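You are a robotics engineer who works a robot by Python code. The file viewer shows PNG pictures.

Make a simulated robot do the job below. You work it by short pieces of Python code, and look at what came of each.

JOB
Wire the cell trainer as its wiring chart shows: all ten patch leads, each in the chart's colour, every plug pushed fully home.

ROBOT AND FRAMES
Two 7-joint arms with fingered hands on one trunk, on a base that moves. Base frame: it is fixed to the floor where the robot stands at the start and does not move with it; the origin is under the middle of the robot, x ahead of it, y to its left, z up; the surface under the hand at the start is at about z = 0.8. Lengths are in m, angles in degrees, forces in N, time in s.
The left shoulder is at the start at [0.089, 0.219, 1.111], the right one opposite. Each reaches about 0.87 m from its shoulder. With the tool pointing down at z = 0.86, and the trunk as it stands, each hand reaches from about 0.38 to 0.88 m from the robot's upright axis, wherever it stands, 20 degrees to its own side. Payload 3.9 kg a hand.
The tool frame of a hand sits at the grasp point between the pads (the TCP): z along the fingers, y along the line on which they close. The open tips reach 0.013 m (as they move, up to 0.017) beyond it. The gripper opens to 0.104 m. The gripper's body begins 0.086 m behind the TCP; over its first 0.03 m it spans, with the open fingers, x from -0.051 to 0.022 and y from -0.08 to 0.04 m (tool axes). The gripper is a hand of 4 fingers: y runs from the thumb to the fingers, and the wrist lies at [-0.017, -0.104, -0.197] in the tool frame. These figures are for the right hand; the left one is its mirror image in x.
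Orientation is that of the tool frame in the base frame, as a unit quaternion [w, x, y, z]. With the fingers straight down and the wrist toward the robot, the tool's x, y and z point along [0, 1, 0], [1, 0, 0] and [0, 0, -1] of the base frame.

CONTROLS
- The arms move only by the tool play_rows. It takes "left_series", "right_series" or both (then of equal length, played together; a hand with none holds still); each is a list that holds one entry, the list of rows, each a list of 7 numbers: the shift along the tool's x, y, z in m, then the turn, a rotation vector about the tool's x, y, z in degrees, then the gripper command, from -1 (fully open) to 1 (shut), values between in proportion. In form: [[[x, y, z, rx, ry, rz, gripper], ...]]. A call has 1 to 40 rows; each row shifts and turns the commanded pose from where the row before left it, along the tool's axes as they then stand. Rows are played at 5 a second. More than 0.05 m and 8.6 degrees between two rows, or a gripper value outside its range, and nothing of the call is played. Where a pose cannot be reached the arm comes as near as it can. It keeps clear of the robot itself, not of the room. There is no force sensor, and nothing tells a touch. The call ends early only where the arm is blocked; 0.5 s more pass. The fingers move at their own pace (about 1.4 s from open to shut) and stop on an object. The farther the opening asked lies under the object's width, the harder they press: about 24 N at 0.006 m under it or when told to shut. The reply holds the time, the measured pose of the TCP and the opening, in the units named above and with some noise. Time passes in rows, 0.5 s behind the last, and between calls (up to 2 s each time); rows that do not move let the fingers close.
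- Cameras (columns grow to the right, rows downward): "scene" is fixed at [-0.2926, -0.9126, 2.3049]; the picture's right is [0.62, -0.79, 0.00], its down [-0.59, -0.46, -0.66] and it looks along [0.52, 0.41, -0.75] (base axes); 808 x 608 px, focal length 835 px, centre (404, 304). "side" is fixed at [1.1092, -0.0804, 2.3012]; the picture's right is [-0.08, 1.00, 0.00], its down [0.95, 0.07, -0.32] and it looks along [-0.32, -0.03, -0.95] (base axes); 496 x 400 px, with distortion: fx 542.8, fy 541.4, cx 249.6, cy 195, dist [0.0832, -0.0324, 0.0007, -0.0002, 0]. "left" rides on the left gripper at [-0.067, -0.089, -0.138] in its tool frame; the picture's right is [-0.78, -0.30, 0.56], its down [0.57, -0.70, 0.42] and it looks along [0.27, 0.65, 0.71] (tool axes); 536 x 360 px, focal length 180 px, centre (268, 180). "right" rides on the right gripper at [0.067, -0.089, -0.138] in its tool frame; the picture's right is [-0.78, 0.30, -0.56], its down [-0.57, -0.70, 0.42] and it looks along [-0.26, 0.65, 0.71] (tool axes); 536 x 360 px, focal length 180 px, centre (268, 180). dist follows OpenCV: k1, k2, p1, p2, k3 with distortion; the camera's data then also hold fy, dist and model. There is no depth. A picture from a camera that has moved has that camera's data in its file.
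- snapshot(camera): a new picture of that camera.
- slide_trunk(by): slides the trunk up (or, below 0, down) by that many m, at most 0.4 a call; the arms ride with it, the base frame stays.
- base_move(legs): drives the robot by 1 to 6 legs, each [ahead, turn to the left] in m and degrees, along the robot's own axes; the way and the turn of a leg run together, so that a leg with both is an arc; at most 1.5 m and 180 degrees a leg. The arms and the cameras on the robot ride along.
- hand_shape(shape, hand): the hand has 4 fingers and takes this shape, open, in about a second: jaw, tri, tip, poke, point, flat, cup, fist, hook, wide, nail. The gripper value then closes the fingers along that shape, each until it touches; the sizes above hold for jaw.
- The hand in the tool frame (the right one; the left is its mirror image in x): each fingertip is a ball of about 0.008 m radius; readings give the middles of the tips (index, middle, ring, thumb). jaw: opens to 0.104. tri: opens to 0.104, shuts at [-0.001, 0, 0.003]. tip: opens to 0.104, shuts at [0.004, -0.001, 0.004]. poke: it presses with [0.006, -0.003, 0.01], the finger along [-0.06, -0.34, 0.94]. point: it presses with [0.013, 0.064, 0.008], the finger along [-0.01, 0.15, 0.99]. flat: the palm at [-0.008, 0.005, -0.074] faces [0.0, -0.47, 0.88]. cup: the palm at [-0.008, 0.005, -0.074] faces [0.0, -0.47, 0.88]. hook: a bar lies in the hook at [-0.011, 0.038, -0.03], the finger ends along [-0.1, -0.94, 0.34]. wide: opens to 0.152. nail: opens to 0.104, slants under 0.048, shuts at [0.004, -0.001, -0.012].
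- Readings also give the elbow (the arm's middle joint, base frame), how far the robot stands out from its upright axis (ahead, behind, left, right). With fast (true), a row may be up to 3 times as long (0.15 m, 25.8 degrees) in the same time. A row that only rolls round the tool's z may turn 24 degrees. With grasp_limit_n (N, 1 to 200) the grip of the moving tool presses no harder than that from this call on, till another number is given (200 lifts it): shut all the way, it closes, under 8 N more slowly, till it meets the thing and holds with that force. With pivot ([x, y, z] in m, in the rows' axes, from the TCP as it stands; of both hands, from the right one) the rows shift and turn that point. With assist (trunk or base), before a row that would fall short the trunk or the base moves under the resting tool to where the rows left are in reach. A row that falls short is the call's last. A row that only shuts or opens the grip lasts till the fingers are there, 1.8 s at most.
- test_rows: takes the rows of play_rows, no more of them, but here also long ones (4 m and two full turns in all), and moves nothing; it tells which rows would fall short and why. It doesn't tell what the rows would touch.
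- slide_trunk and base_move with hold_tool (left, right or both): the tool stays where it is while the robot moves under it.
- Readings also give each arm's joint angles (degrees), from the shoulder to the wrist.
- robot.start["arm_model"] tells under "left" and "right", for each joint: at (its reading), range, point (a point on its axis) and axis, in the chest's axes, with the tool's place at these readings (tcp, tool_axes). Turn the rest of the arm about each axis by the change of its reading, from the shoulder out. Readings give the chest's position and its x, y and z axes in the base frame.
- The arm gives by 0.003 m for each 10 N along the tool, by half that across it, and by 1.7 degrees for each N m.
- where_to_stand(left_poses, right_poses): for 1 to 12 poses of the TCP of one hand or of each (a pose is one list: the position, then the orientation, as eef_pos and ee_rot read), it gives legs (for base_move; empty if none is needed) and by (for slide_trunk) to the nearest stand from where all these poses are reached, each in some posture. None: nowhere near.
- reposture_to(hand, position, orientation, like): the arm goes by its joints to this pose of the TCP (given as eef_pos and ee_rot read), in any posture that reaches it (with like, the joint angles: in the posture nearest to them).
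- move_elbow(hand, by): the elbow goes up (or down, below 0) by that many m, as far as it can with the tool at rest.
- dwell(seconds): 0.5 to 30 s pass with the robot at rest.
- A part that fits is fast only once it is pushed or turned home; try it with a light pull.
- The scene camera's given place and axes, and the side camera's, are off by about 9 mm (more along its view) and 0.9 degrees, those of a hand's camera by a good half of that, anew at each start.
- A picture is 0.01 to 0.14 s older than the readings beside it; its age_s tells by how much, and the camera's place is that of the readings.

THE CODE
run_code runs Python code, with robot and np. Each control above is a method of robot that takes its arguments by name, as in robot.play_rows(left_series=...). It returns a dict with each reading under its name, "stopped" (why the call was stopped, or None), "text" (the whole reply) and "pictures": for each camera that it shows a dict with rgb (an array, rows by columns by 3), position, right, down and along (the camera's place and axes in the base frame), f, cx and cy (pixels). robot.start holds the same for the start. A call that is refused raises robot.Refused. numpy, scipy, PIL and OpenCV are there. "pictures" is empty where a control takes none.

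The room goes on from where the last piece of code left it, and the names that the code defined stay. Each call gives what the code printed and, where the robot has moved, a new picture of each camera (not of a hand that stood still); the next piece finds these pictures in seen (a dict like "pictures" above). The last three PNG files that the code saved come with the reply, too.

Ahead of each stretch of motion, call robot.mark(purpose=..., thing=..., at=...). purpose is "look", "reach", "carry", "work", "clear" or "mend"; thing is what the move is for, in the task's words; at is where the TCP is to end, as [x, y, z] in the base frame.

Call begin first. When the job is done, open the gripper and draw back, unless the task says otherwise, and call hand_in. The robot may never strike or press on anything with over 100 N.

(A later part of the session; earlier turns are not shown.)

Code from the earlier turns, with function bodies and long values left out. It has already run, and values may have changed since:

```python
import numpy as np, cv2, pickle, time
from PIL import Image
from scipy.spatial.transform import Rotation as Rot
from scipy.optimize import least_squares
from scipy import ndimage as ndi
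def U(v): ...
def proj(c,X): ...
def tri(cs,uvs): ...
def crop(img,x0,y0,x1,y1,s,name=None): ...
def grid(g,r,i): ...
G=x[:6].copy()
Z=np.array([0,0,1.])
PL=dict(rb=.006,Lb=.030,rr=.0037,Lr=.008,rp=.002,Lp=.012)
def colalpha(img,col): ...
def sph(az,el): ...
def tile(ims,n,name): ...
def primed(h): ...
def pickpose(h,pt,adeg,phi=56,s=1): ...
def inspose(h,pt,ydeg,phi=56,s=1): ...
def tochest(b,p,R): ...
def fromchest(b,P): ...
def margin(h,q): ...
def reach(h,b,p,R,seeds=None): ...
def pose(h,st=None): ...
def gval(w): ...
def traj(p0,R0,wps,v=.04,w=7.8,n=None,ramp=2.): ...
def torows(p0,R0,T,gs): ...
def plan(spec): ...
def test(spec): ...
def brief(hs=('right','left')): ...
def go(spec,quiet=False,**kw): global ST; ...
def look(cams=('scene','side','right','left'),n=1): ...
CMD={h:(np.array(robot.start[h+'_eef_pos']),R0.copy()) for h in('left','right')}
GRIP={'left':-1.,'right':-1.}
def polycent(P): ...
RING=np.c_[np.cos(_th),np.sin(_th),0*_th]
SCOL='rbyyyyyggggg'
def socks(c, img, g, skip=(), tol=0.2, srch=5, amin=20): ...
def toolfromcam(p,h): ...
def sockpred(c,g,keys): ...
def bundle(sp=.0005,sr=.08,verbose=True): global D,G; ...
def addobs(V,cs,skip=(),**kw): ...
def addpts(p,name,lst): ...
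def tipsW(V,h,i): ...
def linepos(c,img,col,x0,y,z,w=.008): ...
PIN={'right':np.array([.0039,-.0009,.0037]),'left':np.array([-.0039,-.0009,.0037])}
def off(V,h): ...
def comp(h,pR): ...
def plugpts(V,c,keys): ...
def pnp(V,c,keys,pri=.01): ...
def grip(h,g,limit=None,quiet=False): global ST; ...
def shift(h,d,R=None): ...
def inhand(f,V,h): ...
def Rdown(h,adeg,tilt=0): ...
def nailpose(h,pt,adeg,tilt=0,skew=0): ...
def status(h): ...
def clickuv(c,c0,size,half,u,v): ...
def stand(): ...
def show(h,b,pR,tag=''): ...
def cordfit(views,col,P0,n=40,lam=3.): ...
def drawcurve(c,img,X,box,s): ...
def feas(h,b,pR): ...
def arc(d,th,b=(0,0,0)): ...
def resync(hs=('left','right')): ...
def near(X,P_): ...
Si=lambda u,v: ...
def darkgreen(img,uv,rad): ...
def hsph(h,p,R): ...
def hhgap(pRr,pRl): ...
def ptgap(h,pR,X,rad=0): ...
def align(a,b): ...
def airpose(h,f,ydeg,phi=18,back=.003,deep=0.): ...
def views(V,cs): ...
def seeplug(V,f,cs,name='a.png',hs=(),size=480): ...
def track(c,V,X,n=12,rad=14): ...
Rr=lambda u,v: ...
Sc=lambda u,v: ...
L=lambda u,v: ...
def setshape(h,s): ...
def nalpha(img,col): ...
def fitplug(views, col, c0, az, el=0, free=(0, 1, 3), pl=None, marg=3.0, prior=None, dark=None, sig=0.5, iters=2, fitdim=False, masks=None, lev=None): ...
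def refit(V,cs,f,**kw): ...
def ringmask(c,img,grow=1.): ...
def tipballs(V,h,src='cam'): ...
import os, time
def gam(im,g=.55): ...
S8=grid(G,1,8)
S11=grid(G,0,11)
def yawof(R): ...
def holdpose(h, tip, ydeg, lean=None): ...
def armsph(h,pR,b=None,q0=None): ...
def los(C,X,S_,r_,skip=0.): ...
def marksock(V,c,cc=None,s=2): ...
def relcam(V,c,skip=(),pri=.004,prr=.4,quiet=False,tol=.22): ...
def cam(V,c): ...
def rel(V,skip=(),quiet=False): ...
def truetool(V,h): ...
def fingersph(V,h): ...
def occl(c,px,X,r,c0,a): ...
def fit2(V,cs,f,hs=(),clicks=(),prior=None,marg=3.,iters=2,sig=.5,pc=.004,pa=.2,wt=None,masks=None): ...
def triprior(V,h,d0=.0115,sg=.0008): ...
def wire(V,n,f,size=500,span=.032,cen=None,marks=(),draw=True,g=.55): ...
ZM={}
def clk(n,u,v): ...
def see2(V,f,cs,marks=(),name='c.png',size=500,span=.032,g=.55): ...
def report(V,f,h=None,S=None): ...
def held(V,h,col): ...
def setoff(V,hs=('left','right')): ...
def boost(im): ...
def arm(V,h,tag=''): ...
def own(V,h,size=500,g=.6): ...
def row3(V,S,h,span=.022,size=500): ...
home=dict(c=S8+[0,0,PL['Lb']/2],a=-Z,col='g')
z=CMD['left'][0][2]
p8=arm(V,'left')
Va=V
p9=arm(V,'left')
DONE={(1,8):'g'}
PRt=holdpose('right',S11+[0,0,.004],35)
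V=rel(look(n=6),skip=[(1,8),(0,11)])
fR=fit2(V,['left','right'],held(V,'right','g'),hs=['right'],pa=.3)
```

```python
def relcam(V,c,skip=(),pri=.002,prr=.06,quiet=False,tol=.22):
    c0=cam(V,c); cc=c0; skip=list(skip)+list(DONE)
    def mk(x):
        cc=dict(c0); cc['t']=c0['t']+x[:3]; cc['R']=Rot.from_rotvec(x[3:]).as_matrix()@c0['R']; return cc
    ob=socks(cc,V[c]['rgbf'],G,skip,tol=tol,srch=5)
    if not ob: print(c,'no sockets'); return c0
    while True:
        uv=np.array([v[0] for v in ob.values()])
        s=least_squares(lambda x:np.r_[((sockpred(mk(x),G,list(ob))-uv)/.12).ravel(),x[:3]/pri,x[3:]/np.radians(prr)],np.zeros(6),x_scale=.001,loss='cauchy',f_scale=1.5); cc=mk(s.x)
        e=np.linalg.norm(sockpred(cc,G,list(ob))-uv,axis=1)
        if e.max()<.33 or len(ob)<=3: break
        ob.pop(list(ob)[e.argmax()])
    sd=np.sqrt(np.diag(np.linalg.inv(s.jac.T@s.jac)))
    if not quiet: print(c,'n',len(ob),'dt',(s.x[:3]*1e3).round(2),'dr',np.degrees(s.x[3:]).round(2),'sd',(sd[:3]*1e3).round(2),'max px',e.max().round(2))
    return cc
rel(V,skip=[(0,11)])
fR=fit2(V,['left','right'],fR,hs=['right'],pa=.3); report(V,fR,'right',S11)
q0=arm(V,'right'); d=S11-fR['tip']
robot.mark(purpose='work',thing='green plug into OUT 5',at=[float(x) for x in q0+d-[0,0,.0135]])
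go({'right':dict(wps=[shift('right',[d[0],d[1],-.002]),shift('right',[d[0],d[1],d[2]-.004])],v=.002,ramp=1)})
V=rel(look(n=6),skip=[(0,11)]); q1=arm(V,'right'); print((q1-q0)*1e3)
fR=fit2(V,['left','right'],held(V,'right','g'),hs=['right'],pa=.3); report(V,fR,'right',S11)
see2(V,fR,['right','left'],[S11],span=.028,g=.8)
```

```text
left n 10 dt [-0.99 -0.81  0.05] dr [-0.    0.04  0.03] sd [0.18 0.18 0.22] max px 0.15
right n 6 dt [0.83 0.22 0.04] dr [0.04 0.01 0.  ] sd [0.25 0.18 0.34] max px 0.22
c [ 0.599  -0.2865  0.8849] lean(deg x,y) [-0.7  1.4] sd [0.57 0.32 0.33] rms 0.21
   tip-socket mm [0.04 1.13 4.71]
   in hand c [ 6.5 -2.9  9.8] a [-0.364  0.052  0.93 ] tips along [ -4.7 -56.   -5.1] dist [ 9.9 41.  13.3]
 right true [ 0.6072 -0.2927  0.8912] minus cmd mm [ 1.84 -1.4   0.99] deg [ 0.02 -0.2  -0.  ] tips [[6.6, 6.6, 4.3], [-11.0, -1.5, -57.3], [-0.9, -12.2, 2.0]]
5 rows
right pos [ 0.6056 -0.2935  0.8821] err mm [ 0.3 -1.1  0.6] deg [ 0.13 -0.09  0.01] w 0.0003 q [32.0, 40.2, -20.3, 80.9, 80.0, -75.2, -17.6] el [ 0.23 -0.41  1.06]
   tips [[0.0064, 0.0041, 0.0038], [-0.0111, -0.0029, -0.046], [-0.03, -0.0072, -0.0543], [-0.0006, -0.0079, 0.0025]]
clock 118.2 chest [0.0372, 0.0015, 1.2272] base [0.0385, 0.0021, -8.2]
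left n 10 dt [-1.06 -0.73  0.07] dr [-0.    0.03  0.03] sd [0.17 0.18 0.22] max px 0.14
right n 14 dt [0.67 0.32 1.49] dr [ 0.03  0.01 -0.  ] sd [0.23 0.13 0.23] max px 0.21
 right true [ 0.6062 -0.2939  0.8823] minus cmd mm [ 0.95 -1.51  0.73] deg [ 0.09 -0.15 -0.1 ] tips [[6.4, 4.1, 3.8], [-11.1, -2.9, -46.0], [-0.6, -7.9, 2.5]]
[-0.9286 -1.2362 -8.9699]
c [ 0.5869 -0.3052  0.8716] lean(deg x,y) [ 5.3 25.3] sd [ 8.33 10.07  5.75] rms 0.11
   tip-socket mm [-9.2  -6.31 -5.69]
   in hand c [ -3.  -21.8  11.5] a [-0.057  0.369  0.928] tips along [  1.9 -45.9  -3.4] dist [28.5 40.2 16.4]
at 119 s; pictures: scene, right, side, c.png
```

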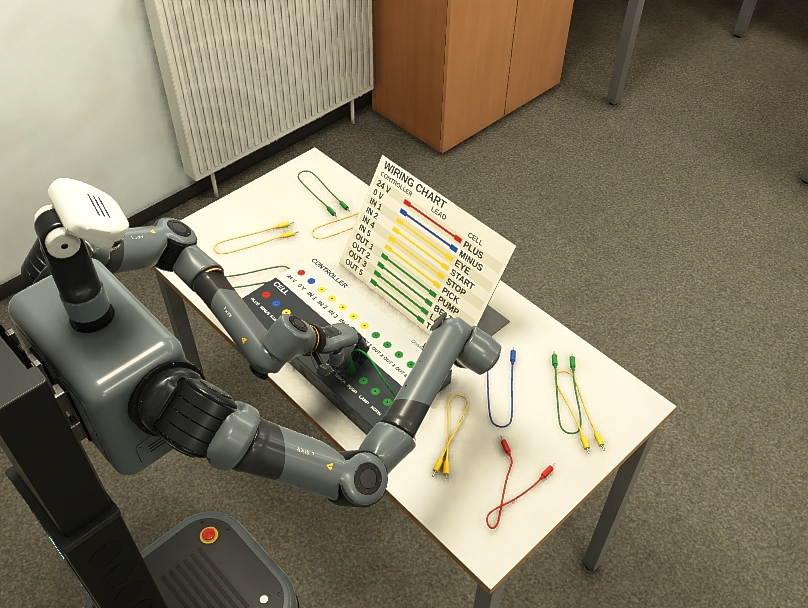

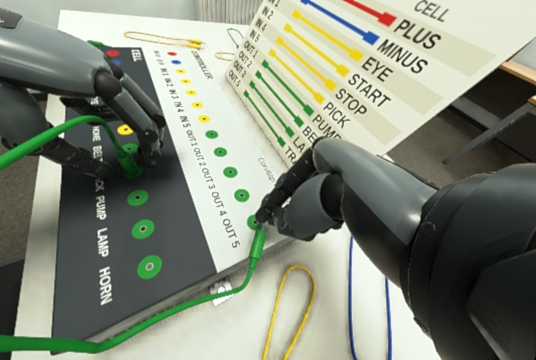

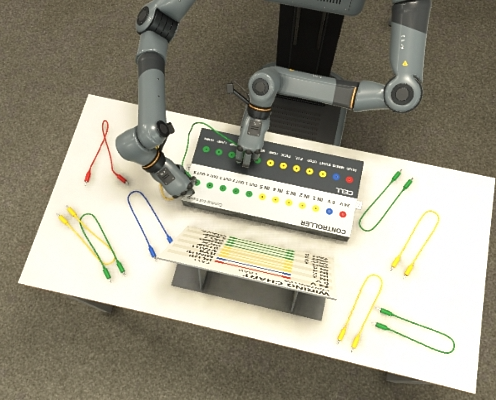

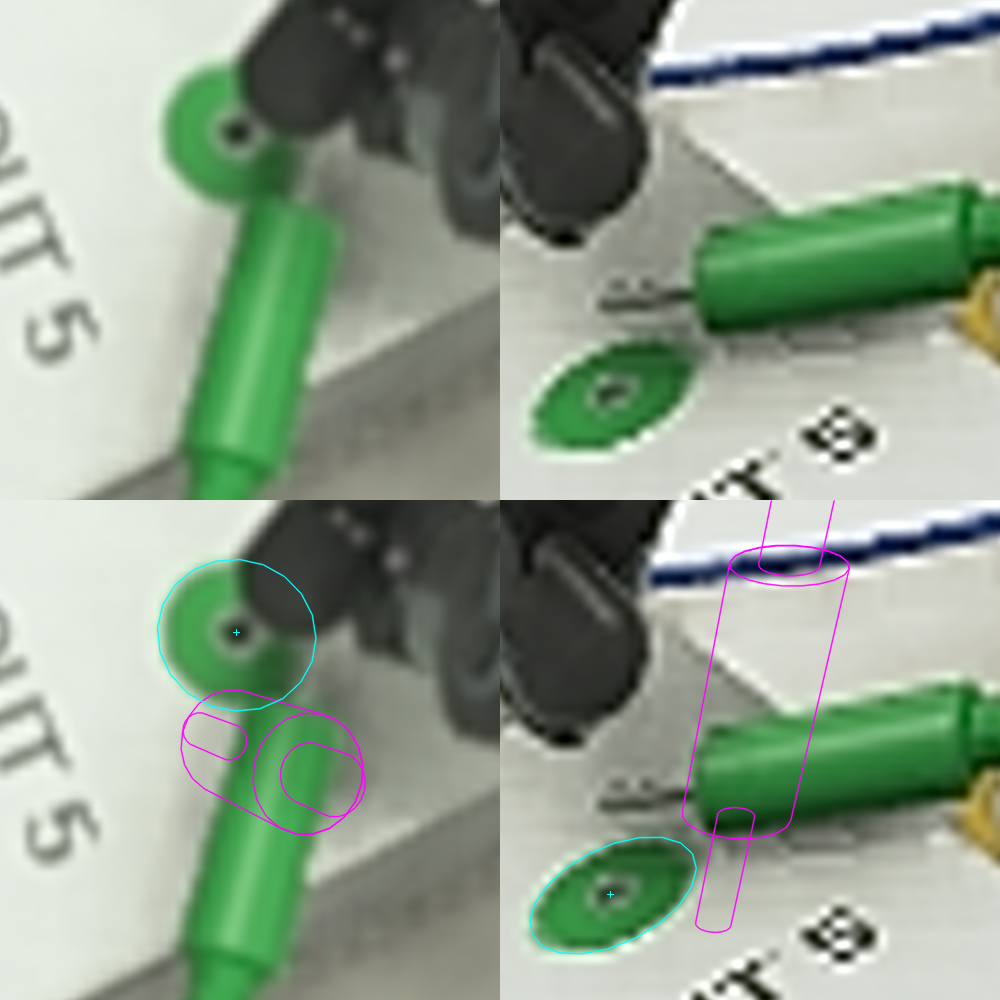

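```python
V=rel(look(n=4),skip=[(0,11)])
fA=fit2(V,['left','right'],dict(c=np.array([.583,-.312,.861]),a=U([.7,.7,-.05]),col='g'),pc=.02,pa=.5,iters=4); report(V,fA)
see2(V,fA,['right','left','side'],span=.035,g=.8,size=400)
Image.fromarray(np.vstack([cv2.resize(gam(V[c]['rgbf'],.8),None,fx=2,fy=2,interpolation=cv2.INTER_CUBIC) for c in('left','right')])).save('a.png')
Image.fromarray(crop(V['side']['rgb'],150,100,280,230,7)).save('b.png')
```

```text
left n 10 dt [-1.09 -0.72  0.08] dr [-0.    0.03  0.03] sd [0.17 0.18 0.21] max px 0.13
right n 14 dt [0.67 0.32 1.48] dr [ 0.03  0.01 -0.  ] sd [0.23 0.13 0.23] max px 0.21
c [ 0.5851 -0.3103  0.8594] lean(deg x,y) [44.1 36.5] sd [0.28 0.29 0.52] rms 0.15
at 119 s; pictures: c.png, a.png, b.png
```

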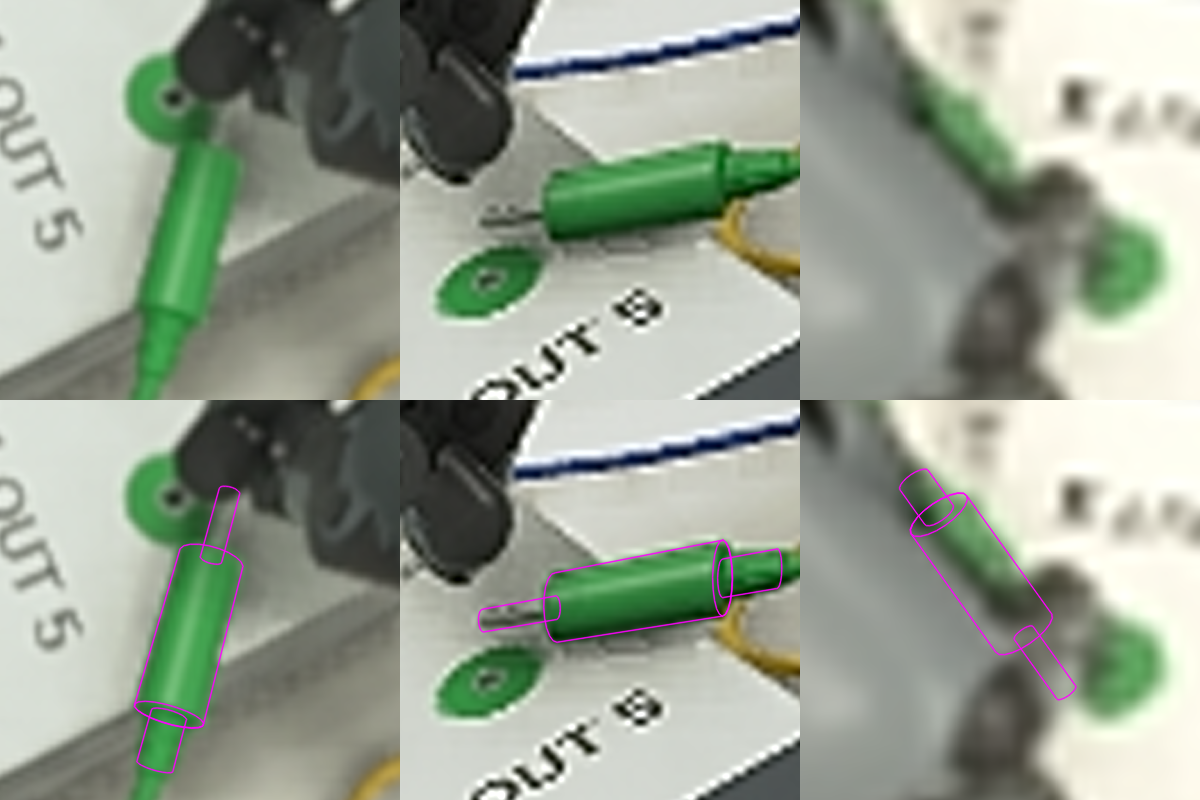

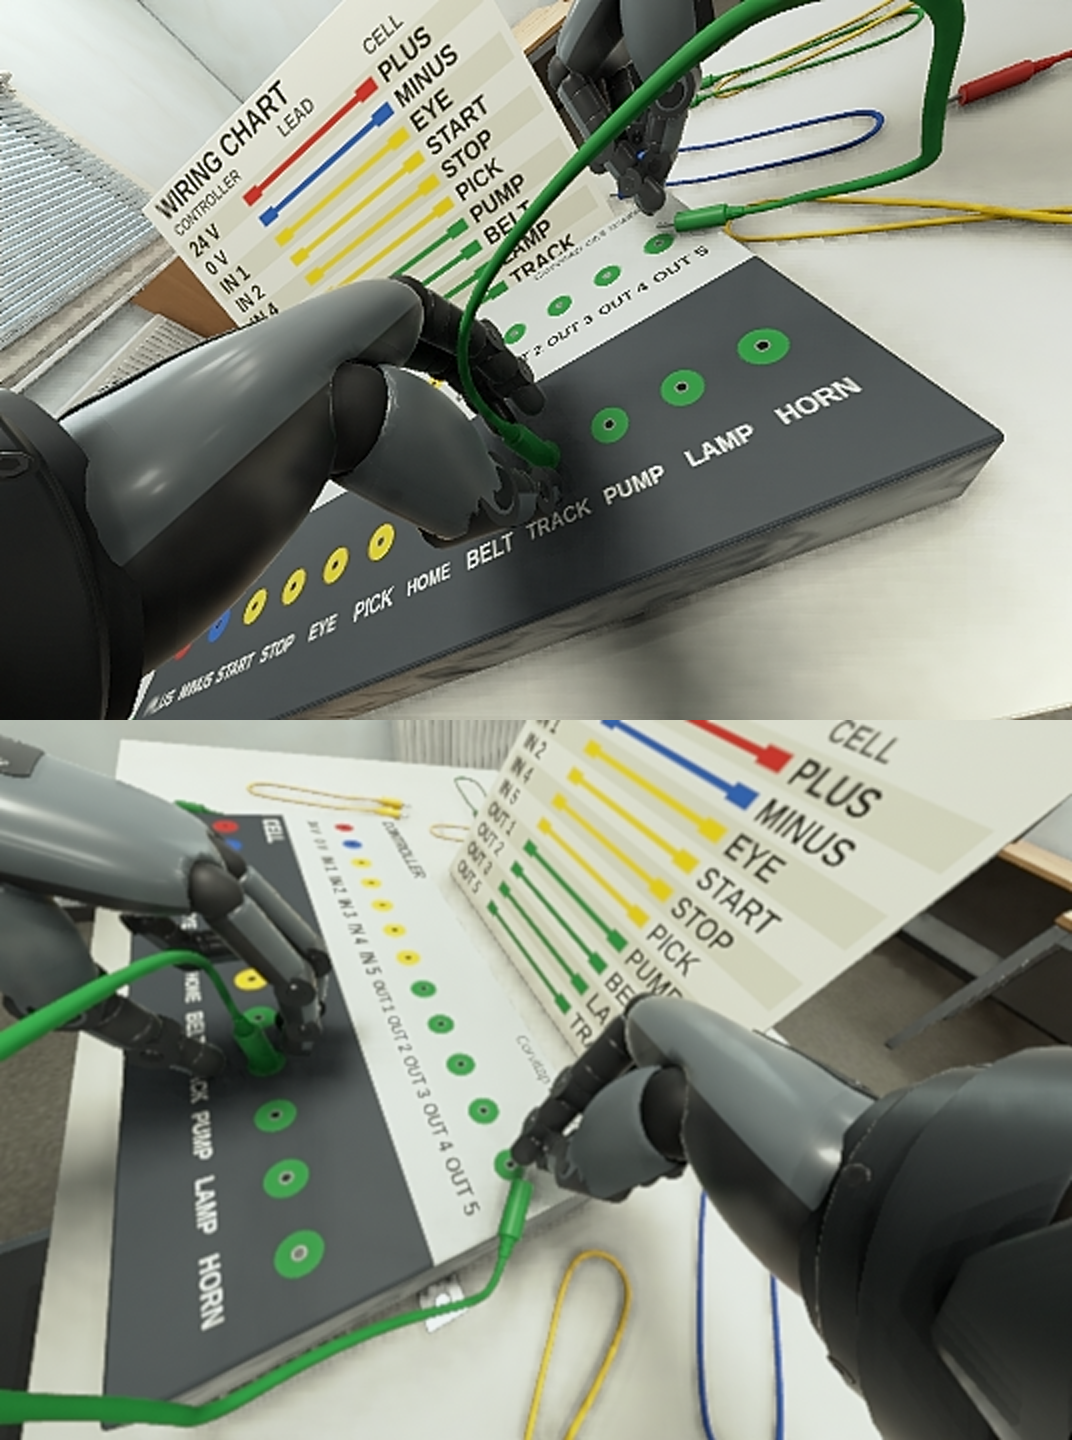

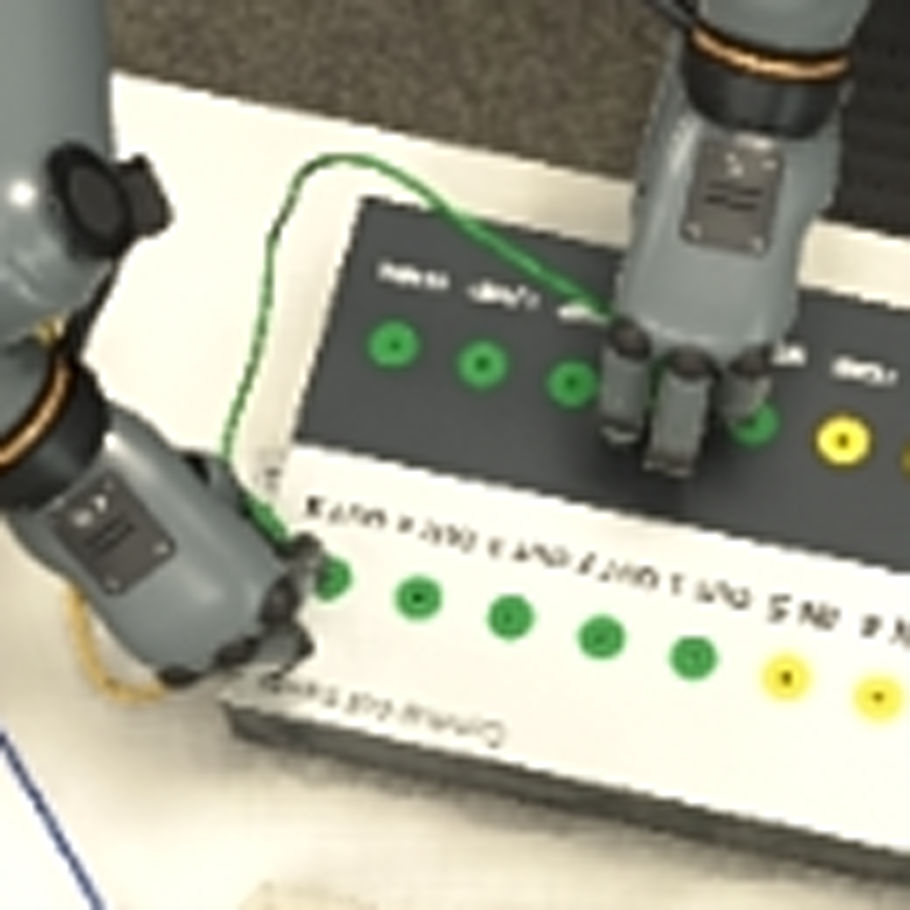

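```python
src='''
def cordmap(V,n,col):
    img=V[n]['rgbf']; a=nalpha(img,col); t0,t1=dict(g=(8,28),y=(14,36),b=(8,30),r=(12,40))[col]
    if n=='scene' and col=='y': t0,t1=20,42
    A=np.clip((a-t0)/(t1-t0),0,1)*(img.max(2)>22)
    if col=='y': A*=(img[...,1]>.68*img[...,0])*(img[...,1]<1.1*img[...,0])
    if col=='g': A*=(img[...,1]>1.04*img[...,0])
    if col=='r': A*=(img[...,1]<.7*img[...,0])|(a<25)
    c=cam(V,n); m=np.zeros(A.shape,np.uint8)
    for r in(0,1):
        for i in range(12):
            X=grid(G,r,i)
            if SCOL[i]==col and ((X-c['t'])@c['R'])[2]>.03: cv2.fillConvexPoly(m,np.round(proj(c,X+RING*.0115)*8).astype(np.int32),1,shift=3)
    A=np.where(m>0,np.minimum(A,.35),A).astype(np.float32)
    return [cv2.GaussianBlur(A,(0,0),s) for s in(.6,1.6,3.5)]
def trace(V,cs,col,p0,d0,L=.372,end=None,step=.008,K=1500,wb=2.,zmin=.799):
    M={n:cordmap(V,n,col) for n in cs}; C={n:cam(V,n) for n in cs}
    def score(X):
        s=np.zeros(len(X))
        for n in cs:
            c=C[n]; dz=((X-c['t'])@c['R'])[:,2]; uv=proj(c,X); w=.002*c['f']/np.maximum(dz,.01); H,W=M[n][0].shape
            ok=(dz>.02)&(uv[:,0]>0)&(uv[:,0]<W-1)&(uv[:,1]>0)&(uv[:,1]<H-1); uv=np.where(ok[:,None],uv,0)
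            v=[ndi.map_coordinates(m,uv.T[::-1],order=1) for m in M[n]]
            s+=np.where(ok,np.where(w<1.6,v[0]*1.25,np.where(w<4,v[1]*1.15,v[2]*1.1)).clip(0,1.05),.45)
        return s
    off_=[(0,0)]+[(np.radians(r)*np.cos(t),np.radians(r)*np.sin(t)) for r,m in((5,6),(12,10),(22,12),(36,14)) for t in np.arange(m)*2*np.pi/m]; off_=np.array(off_); pen=wb*(off_**2).sum(1)
    P=np.array([p0],float); Dn=np.array([U(d0)]); S=np.zeros(1); hist=[]; N=int(round(L/step))
    for k in range(N):
        e1=np.cross(Dn,[.31,.52,.8]); e1/=np.linalg.norm(e1,axis=1)[:,None]; e2=np.cross(Dn,e1)
        d=Dn[:,None]+np.tan(off_[None,:,:1])*e1[:,None]+np.tan(off_[None,:,1:])*e2[:,None]; d/=np.linalg.norm(d,axis=2)[...,None]
        X=(P[:,None]+d*step).reshape(-1,3); par=np.repeat(np.arange(len(P)),len(off_)); d=d.reshape(-1,3)
        s=S[par]-np.tile(pen,len(P))+.5*(score(X)+score(X-d*step/2))-5*(X[:,2]<zmin)
        if end is not None: s-=200*np.maximum(np.linalg.norm(X-end,axis=1)-(N-1-k)*step-.012,0)
        o=np.argsort(-s)[:K*8]; key=np.c_[np.round(X[o]/.0015),np.round(d[o]/.25)].astype(int); _,u=np.unique(key,axis=0,return_index=True); o=o[np.sort(u)[:K]]
        P,Dn,S=X[o],d[o],s[o]; hist.append((P,par[o]))
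    i=0; out=[]
    for P,par in hist[::-1]: out.append(P[i]); i=par[i]
    out=np.array([p0]+out[::-1]); return out
def showcord(V,cs,X,name='a.png',size=520,g=.8,marks=(),ncol=None):
    ims=[]
    for n in cs:
        c=cam(V,n); uv=proj(c,X); H,W=V[n]['rgb'].shape[:2]; ok=((X-c['t'])@c['R'])[:,2]>.01; u=np.clip(uv[ok],0,[W,H]); cen=(u.min(0)+u.max(0))/2; half=max((u.max(0)-u.min(0)).max()/2+14,25); s=size/2/half
        M=np.array([[s,0,size/2-cen[0]*s],[0,s,size/2-cen[1]*s]]); im=cv2.warpAffine(gam(V[n]['rgbf'],g),M,(size,size),flags=cv2.INTER_CUBIC); ZM[n]=M
        for i,p in enumerate(uv*s+M[:,2]):
            if ok[i] and abs(p).max()<5000:
                cv2.circle(im,(int(p[0]),int(p[1])),2,(255,0,255),-1)
                if i%5==0: cv2.putText(im,str(i),(int(p[0])+5,int(p[1])-5),0,.5,(255,0,255),1)
        for Y in marks:
            p=proj(c,Y)*s+M[:,2]; cv2.drawMarker(im,(int(p[0]),int(p[1])),(0,200,255),cv2.MARKER_CROSS,11,2)
        ims.append(im)
    tile(ims,ncol or len(cs),name)
def top(f): return f['c']-f['a']*(PL['Lb']/2+PL['Lr'])
def homeplug(r,i): return dict(c=grid(G,r,i)+[0,0,PL['Lb']/2],a=-Z,col=SCOL[i])
'''
open('lib10.py','w').write(src); exec(src)
t0=time.time(); X=trace(V,['left','right','side','scene'],'g',top(fA),-fA['a'],L=.36,end=top(home)); print(time.time()-t0); print(X[::3].round(3))
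showcord(V,['left','right','side','scene'],X,size=600,ncol=2)
```

```text
6.730692625045776
[[ 0.568 -0.324  0.859]
 [ 0.547 -0.332  0.866]
 [ 0.528 -0.326  0.879]
 [ 0.509 -0.319  0.892]
 [ 0.488 -0.318  0.904]
 [ 0.475 -0.312  0.922]
 [ 0.469 -0.304  0.944]
 [ 0.466 -0.291  0.964]
 [ 0.472 -0.271  0.975]
 [ 0.482 -0.25   0.975]
 [ 0.493 -0.23   0.968]
 [ 0.502 -0.209  0.96 ]
 [ 0.509 -0.189  0.949]
 [ 0.513 -0.172  0.933]
 [ 0.513 -0.161  0.912]
 [ 0.512 -0.158  0.889]]
at 119 s; pictures: a.png
```

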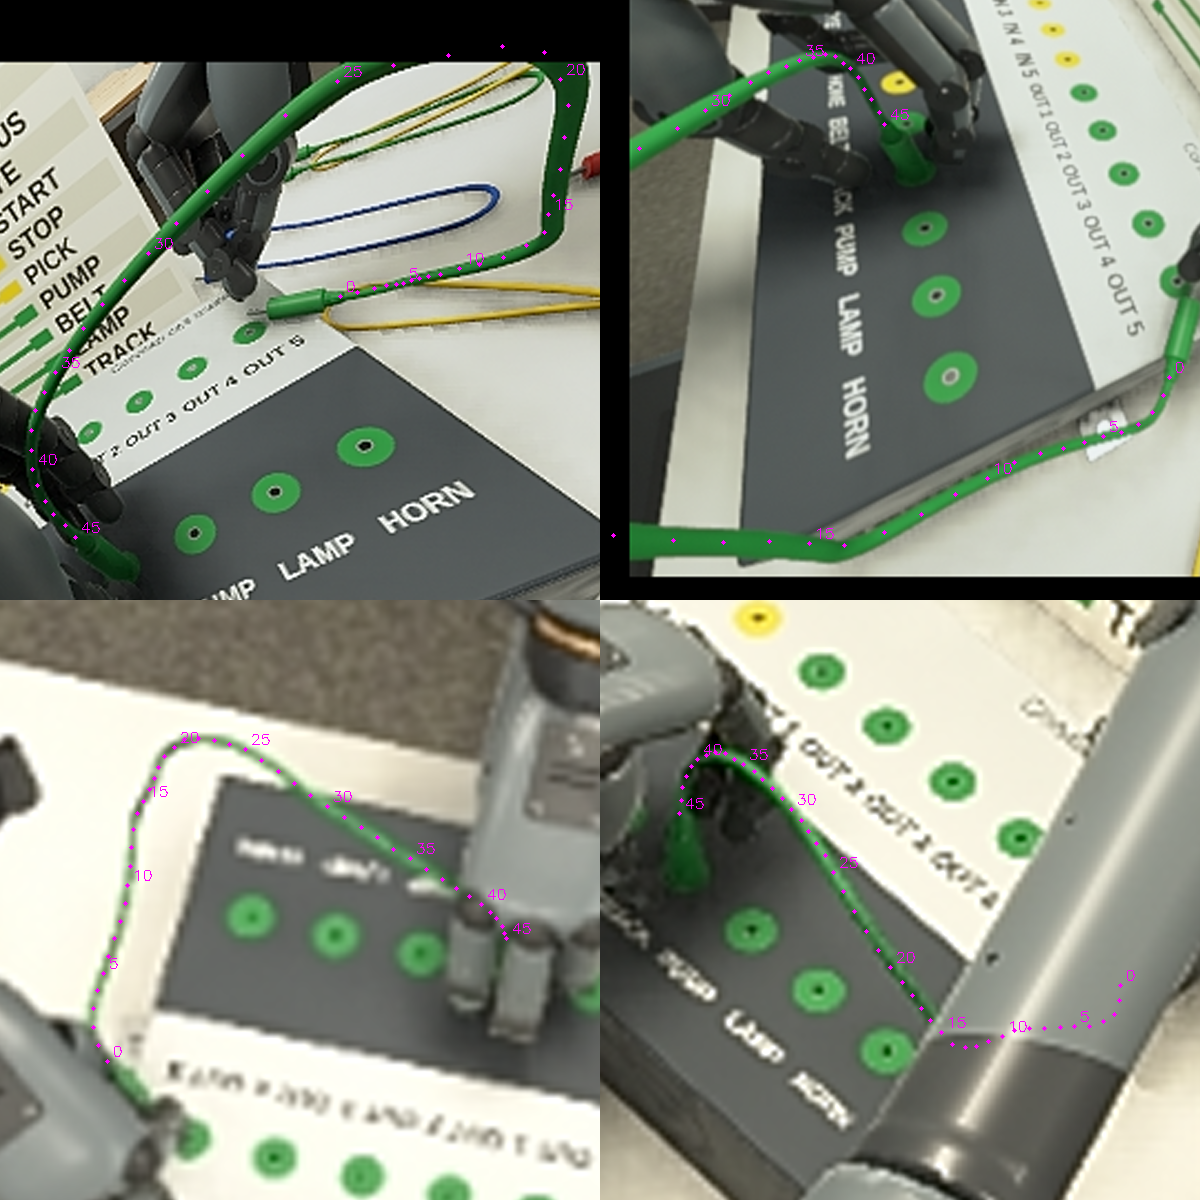

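```python
def tang(X,i): return U(X[min(i+1,len(X)-1)]-X[max(i-1,0)])
def cordpose(h,P,ydeg,phi=0,deep=.002):
    p,R=inspose(h,P,ydeg,phi,-1); return p+R[:,2]*deep,R
i=22; print(X[i],tang(X,i)); 
PLc=cordpose('left',X[i],-12,-8); print(PLc[0],PLc[1].T@tang(X,i))
pl,Rl=CMD['left']
wl=[(pl+[0,.022,.018],Rl,.015),(pl+[-.005,.02,.10],Rl),(PLc[0]+[.003,.03,.055],PLc[1]),(PLc[0]+[0,0,.025],PLc[1],.03)]
PRa=(np.array([.63,-.37,.96]),CMD['right'][1])
spec={'left':dict(wps=wl,v=.04),'right':dict(wps=[shift('right',[.002,-.01,.03]),PRa],v=.03,early=True)}
pp=plan(spec)
for k in range(len(pp['left'][0])): print(k,pp['left'][0][k][0],hhgap(pp['right'][0][k],pp['left'][0][k]),ptgap('left',pp['left'][0][k],X,.002))
print(hhgap(PRa,PLc),ptgap('left',PLc,X[np.r_[0:19,26:46]],.002))
show('left',stand(),PLc); show('right',stand(),PRa); test(spec)
```

```text
[ 0.467  -0.285   0.9686] [0.2066 0.8398 0.502 ]
[ 0.4666 -0.2862  0.9704] [ 0.9259  0.0425 -0.3754]
0 [ 0.5091 -0.1561  0.8753] (0.117, (0, 2)) (0.004, (12, 44))
1 [ 0.5091 -0.1449  0.8804] (0.136, (0, 2)) (0.0064, (1, 44))
2 [ 0.5091 -0.1383  0.8933] (0.169, (0, 2)) (0.0073, (0, 45))
3 [ 0.5077 -0.1388  0.9298] (0.198, (0, 2)) (0.0106, (0, 41))
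4 [ 0.5045 -0.1401  0.9721] (0.214, (1, 2)) (0.0329, (0, 38))
5 [ 0.4971 -0.1564  0.9941] (0.206, (1, 2)) (0.0398, (0, 36))
6 [ 0.4842 -0.1966  1.0125] (0.178, (29, 4)) (0.0379, (0, 31))
7 [ 0.4727 -0.2397  1.0237] (0.134, (29, 4)) (0.035, (0, 26))
8 [ 0.4682 -0.2672  1.0213] (0.11, (29, 4)) (0.0334, (0, 25))
9 [ 0.4667 -0.282   1.0031] (0.104, (29, 4)) (0.0237, (5, 24))
10 [ 0.4666 -0.2862  0.9954] (0.104, (29, 4)) (0.0183, (5, 23))
(0.117, (7, 2)) (0.0169, (0, 18))
 left ([80.0, 1.0, -82.0, 88.0, 39.0, -97.0, 97.0], 'el', [0.41, 0.07, 1.17])
 right ([44.0, 47.0, -20.0, 68.0, 90.0, -83.0, -23.0], 'el', [0.26, -0.43, 1.12])
11 rows: every row is in reach
left fingertips at the last pose, as now bent (base frame): [[0.485, -0.299, 0.991], [0.489, -0.279, 0.994], [0.461, -0.262, 1.053], [0.444, -0.281, 0.992]]
right fingertips at the last pose, as now bent (base frame): [[0.62, -0.371, 0.962], [0.646, -0.396, 1.001], [0.655, -0.415, 1.001], [0.634, -0.374, 0.958]]
at 119 s; pictures: scene, side
```

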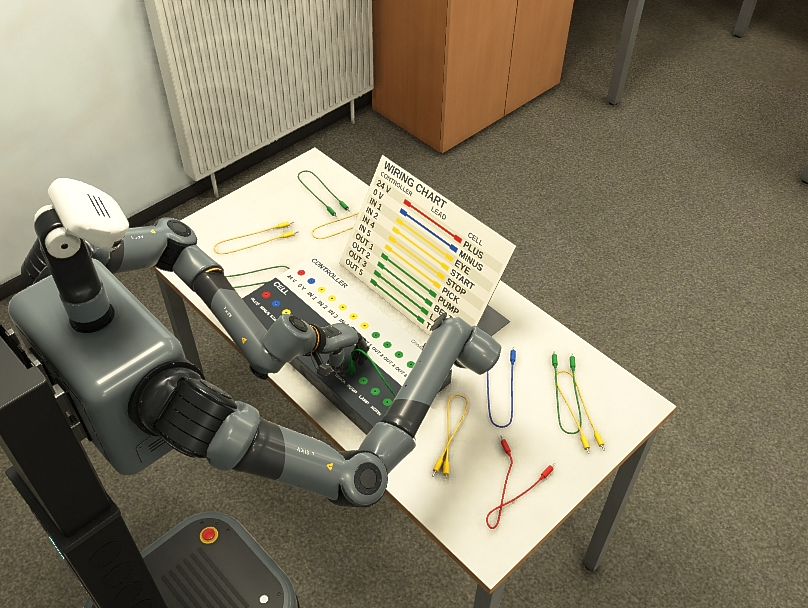

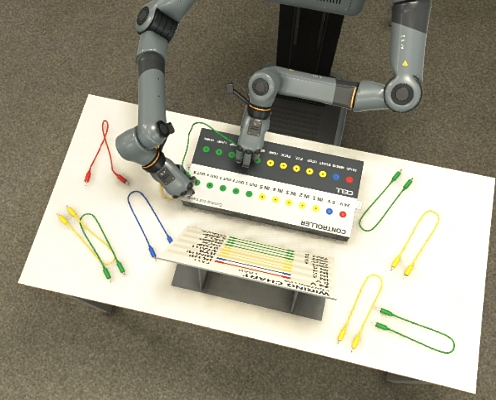

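```python
PLc=cordpose('left',X[i],-20,-3)
setoff(V,['left']); PLk=comp('left',PLc)
wl=[(pl+[0,.022,.018],Rl,.015),(pl+[-.005,.02,.10],Rl),(PLk[0]+[.003,.03,.055],PLk[1]),(PLk[0]+[0,0,.025],PLk[1],.03),(PLk[0],PLk[1],.015)]
robot.mark(purpose='mend',thing='green lead: take its cord to lift the dropped plug',at=[float(x) for x in PLc[0]])
go({'left':dict(wps=wl,v=.04),'right':dict(wps=[shift('right',[.002,-.01,.03]),PRa],v=.03,early=True)})
ST=robot.hand_shape(shape='tri',hand='right'); GRIP['right']=-1.; setshape('right','tri'); brief(['right'])
V=rel(look(n=2),skip=[(0,11)]); arm(V,'left')
p,R=truetool(V,'left'); print('cord in tool',(R.T@(near(X,p+R@PIN['left'])-p)*1e3).round(1))
showcord(V,['left','right','scene'],X[14:31],size=500,marks=[b[0] for b in tipballs(V,'left')])
```

```text
13 rows
left pos [ 0.4653 -0.2846  0.9682] err mm [-2.2  1.3 -2. ] deg [-0.04  0.24  0.11] w 0.0265 q [75.9, 6.5, -81.0, 95.5, 33.8, -90.1, 92.4] el [0.42 0.11 1.15]
   tips [[-0.0094, 0.0208, 0.0044], [0.0112, 0.0205, 0.0044], [0.0293, -0.0068, -0.0537], [0.0001, -0.0222, 0.003]]
right pos [ 0.6311 -0.3695  0.9589] err mm [ 1.1  0.5 -1.1] deg [ 0.13 -0.09  0.01] w 0.0003 q [43.4, 44.5, -16.1, 67.7, 85.6, -85.2, -23.7] el [ 0.26 -0.43  1.11]
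   tips [[0.0053, -0.0082, -0.0007], [-0.0108, -0.0017, -0.0569], [-0.0306, -0.0044, -0.065], [-0.005, 0.0023, -0.0007]]
clock 121.8 chest [0.0374, 0.0023, 1.2258] base [0.0385, 0.0021, -8.2]
right pos [ 0.6311 -0.3695  0.9589] err mm [ 1.1  0.5 -1.1] deg [ 0.13 -0.09  0.01] w 0.0936 q [43.4, 44.5, -16.1, 67.7, 85.6, -85.2, -23.7] el [ 0.26 -0.43  1.11]
   tips [[0.0119, 0.055, 0.0034], [-0.0113, 0.0511, 0.0037], [-0.0296, -0.0068, -0.0542], [-0.001, -0.0542, 0.0034]]
clock 122.7 chest [0.0374, 0.0023, 1.2258] base [0.0385, 0.0021, -8.2]
left n 12 dt [-0.83 -0.68  0.43] dr [ 0.02 -0.02  0.02] sd [0.32 0.24 0.42] max px 0.19
right n 15 dt [ 1.   -0.52  0.24] dr [ 0.02  0.   -0.07] sd [0.31 0.21 0.37] max px 0.16
 left true [ 0.4652 -0.2855  0.9681] minus cmd mm [-2.32  0.37 -2.13] deg [0.09 0.1  0.1 ] tips [[-9.4, 20.8, 4.4], [11.2, 20.5, 4.4], [0.1, -22.2, 3.0]]
cord in tool [-1.   1.7  0.7]
at 123 s; pictures: scene, right, left, side, a.png
```

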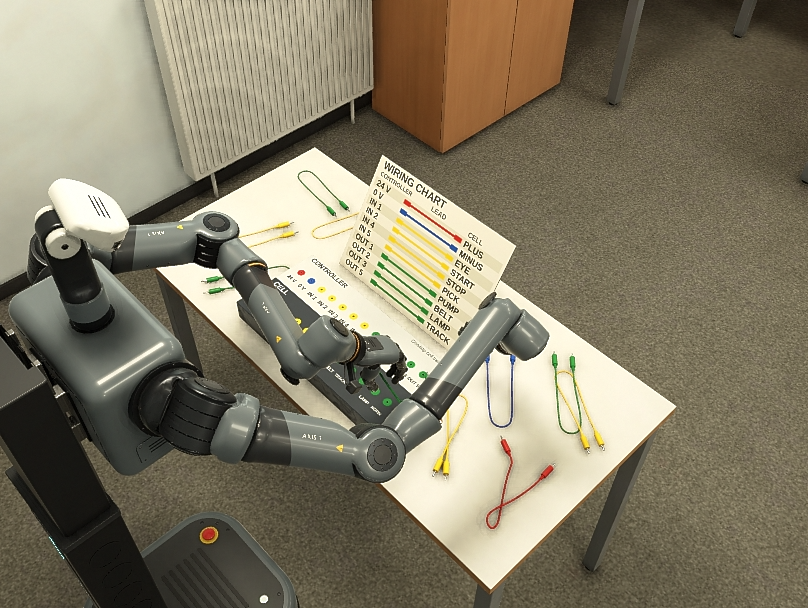

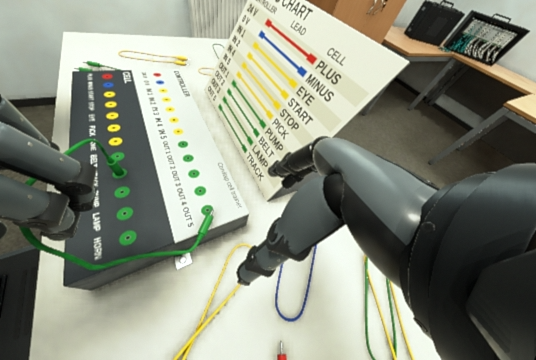

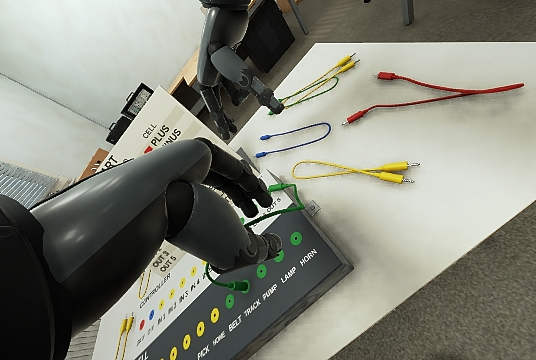

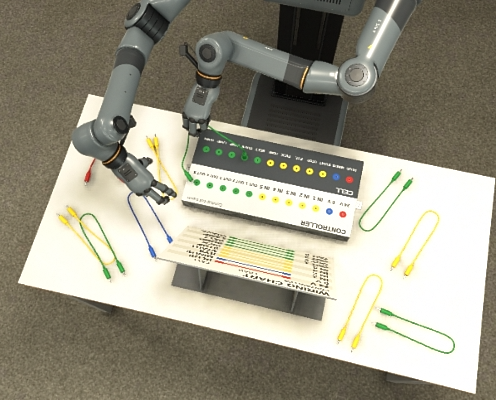

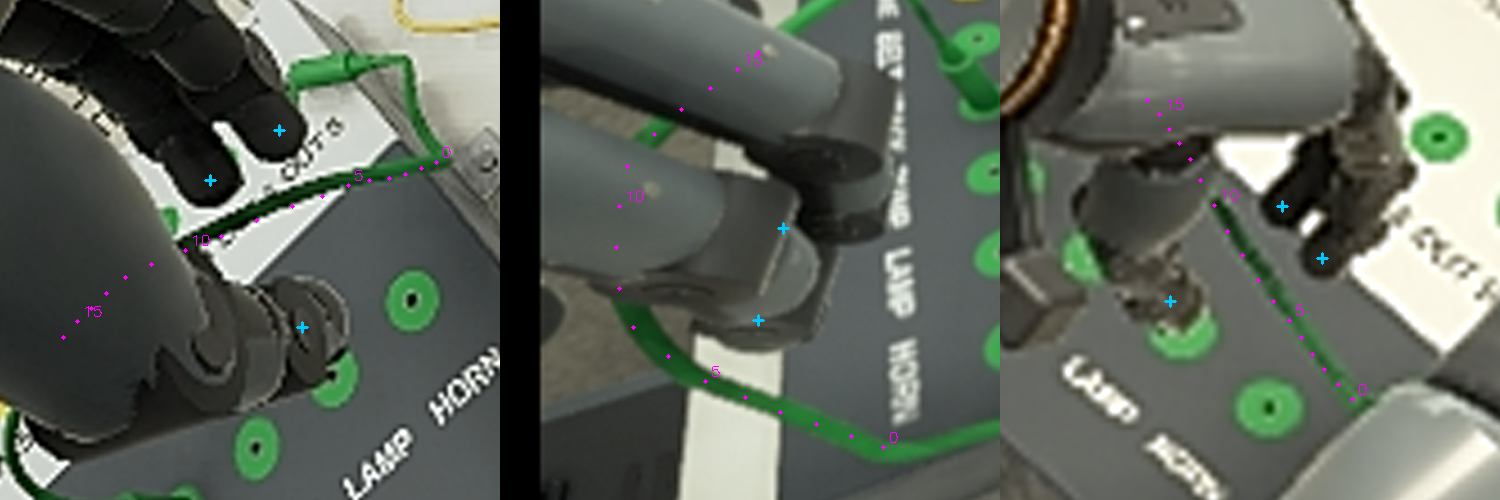

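```python
grip('left',1,10)
V=rel(look(n=2),skip=[(0,11)])
showcord(V,['left','right','scene'],X[14:31],size=500,marks=[b[0] for b in tipballs(V,'left')])
```

```text
left pos [ 0.4653 -0.2845  0.9683] err mm [-2.2  1.4 -1.9] deg [0.09 0.05 0.11] w 0.0 q [75.9, 6.5, -81.0, 95.5, 33.8, -90.1, 92.4] el [0.42 0.11 1.15]
   tips [[-0.0065, 0.0051, 0.0053], [0.0109, 0.0046, 0.006], [0.0293, -0.0068, -0.0537], [0.0002, -0.0106, 0.0048]]
clock 124.3 chest [0.0374, 0.0023, 1.2258] base [0.0385, 0.0021, -8.2]
left n 14 dt [-0.85 -0.59  0.36] dr [ 0.02 -0.03  0.02] sd [0.32 0.22 0.41] max px 0.2
right n 15 dt [ 1.   -0.51  0.31] dr [ 0.02  0.   -0.07] sd [0.32 0.23 0.38] max px 0.16
at 125 s; pictures: scene, left, side, a.png
```

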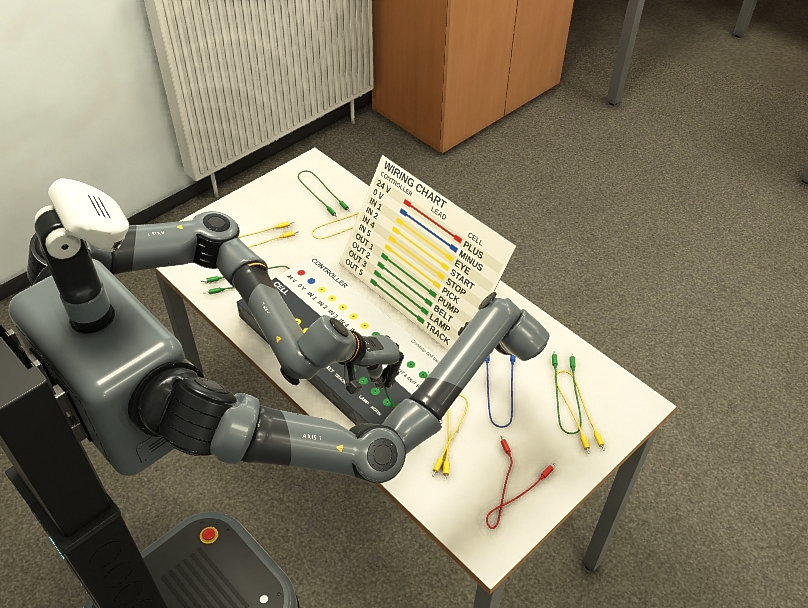

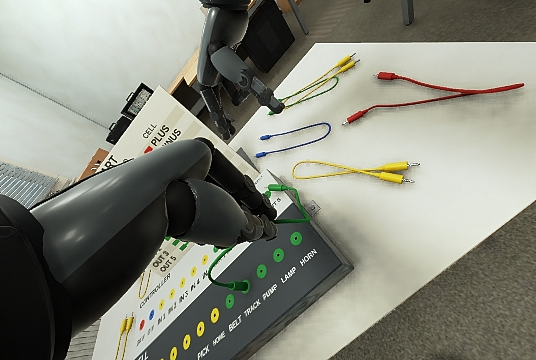

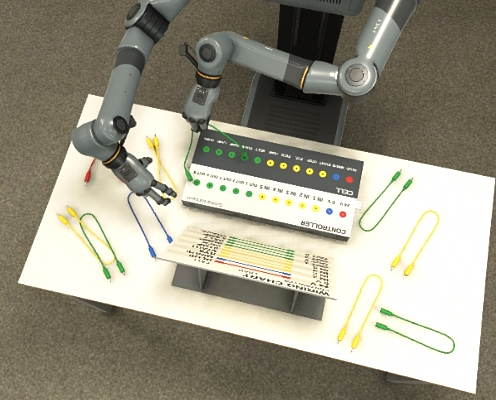

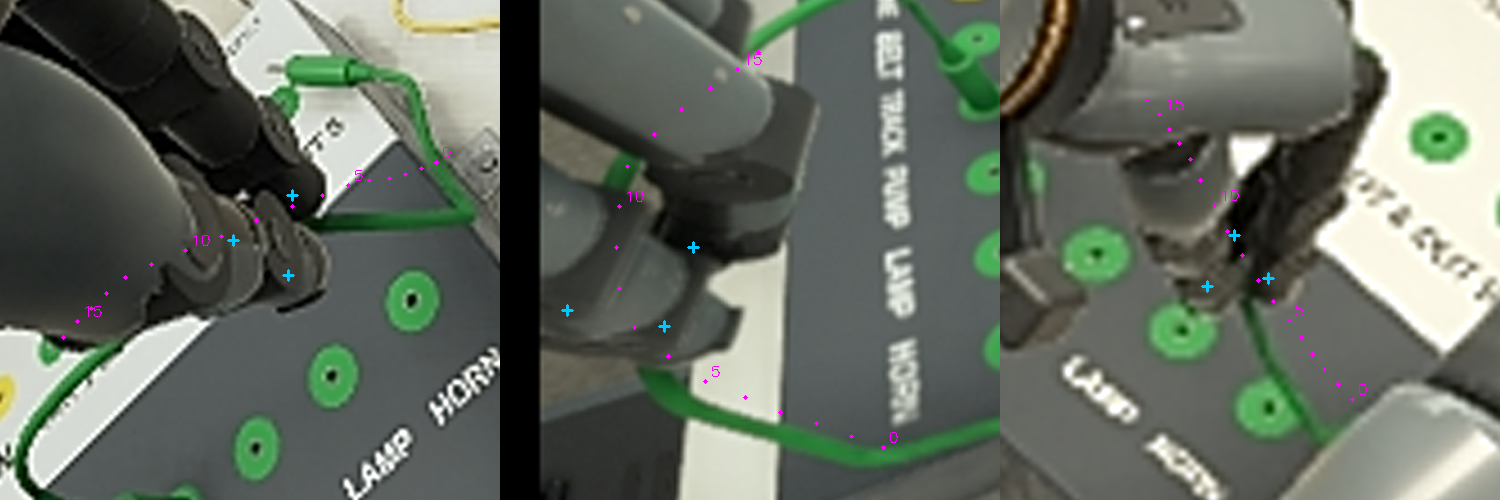

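```python
H1=cordpose('left',np.array([.522,-.19,1.047]),-35,0)
robot.mark(purpose='mend',thing='green lead: lift the cord so that the loose plug hangs',at=[float(x) for x in H1[0]])
go({'left':dict(wps=[(np.array([.487,-.245,1.025]),H1[1]),H1],v=.018)})
V=rel(look(n=2),skip=[(0,11)])
```

```text
9 rows
left pos [ 0.5208 -0.1883  1.0477] err mm [-0.6  2.5 -1.3] deg [ 0.11  0.22 -0.08] w 0.0 q [73.2, 32.8, -69.5, 115.7, 43.3, -79.6, 70.6] el [0.44 0.24 1.19]
   tips [[-0.0071, 0.0067, 0.0052], [0.0108, 0.0031, 0.0039], [0.0305, -0.005, -0.0637], [-0.0005, -0.0079, 0.0045]]
clock 127.3 chest [0.0366, 0.0018, 1.2267] base [0.0385, 0.0021, -8.2]
left n 14 dt [-0.45  0.16 -1.48] dr [ 0.01 -0.01  0.06] sd [0.31 0.34 0.3 ] max px 0.17
right n 15 dt [ 1.02 -0.51  0.01] dr [ 0.03  0.01 -0.06] sd [0.31 0.22 0.39] max px 0.17
at 127 s; pictures: scene, left, side
```

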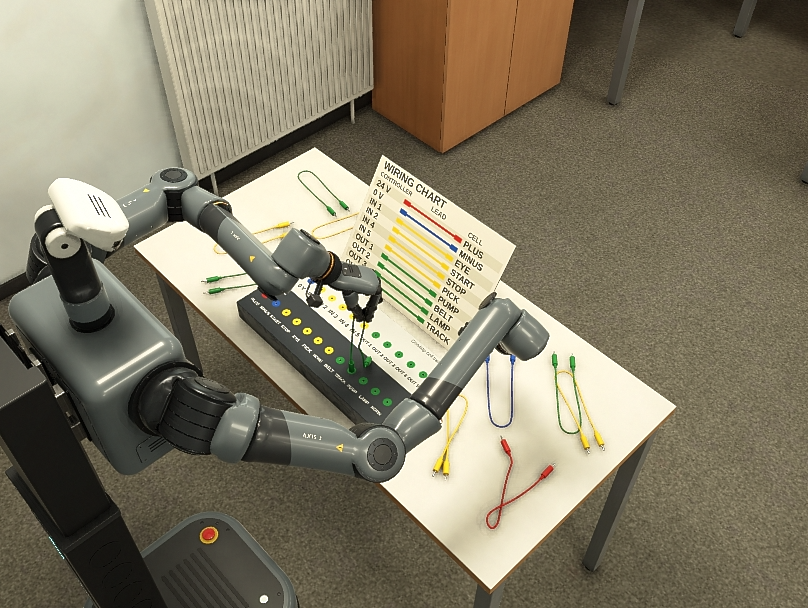

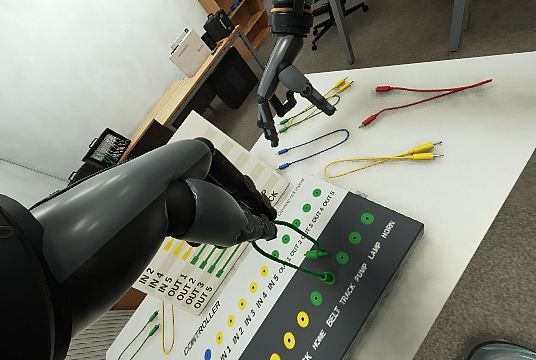

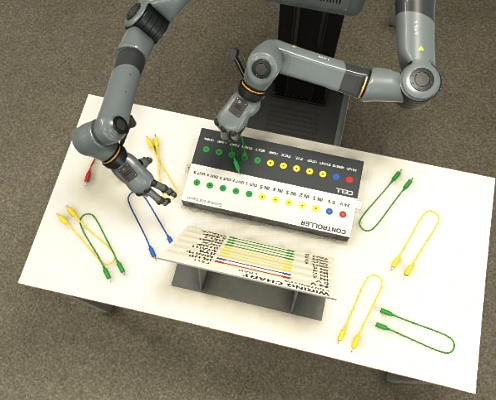

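```python
V=rel(look(n=3),skip=[(0,11)],quiet=True)
X0,e=tri([cam(V,'scene'),cam(V,'left'),cam(V,'side')],[np.array([366.5,361]),np.array([314,254.5]),np.array([236.5,163])]); print(X0,e)
fA=fit2(V,['left','right','scene','side'],dict(c=X0,a=U([.4,.3,-.8]),col='g'),pc=.02,pa=.8,iters=4); report(V,fA); print(fA['tip'])
see2(V,fA,['right','left','scene','side'],span=.04,g=.7,size=380)
X=trace(V,['left','right','side','scene'],'g',top(fA),-fA['a'],L=.36,end=top(home)); print(X[::3].round(3))
showcord(V,['left','right','side','scene'],X,size=500,ncol=2)
```

```text
[ 0.5403 -0.178   0.8725] [array([-0.14, -0.23]), array([0.16, 0.05]), array([-0.27,  0.2 ])]
c [ 0.5439 -0.1778  0.8684] lean(deg x,y) [46.1 24.2] sd [0.44 0.49 0.76] rms 0.34
[ 0.5657 -0.1664  0.857 ]
[[ 0.527 -0.187  0.877]
 [ 0.513 -0.192  0.896]
 [ 0.514 -0.193  0.919]
 [ 0.509 -0.193  0.943]
 [ 0.5   -0.189  0.964]
 [ 0.489 -0.183  0.984]
 [ 0.478 -0.193  1.003]
 [ 0.465 -0.206  1.017]
 [ 0.447 -0.221  1.02 ]
 [ 0.434 -0.226  1.004]
 [ 0.446 -0.215  0.987]
 [ 0.459 -0.205  0.97 ]
 [ 0.472 -0.194  0.953]
 [ 0.485 -0.182  0.936]
 [ 0.499 -0.169  0.922]
 [ 0.509 -0.16   0.903]]
at 127 s; pictures: c.png, a.png
```

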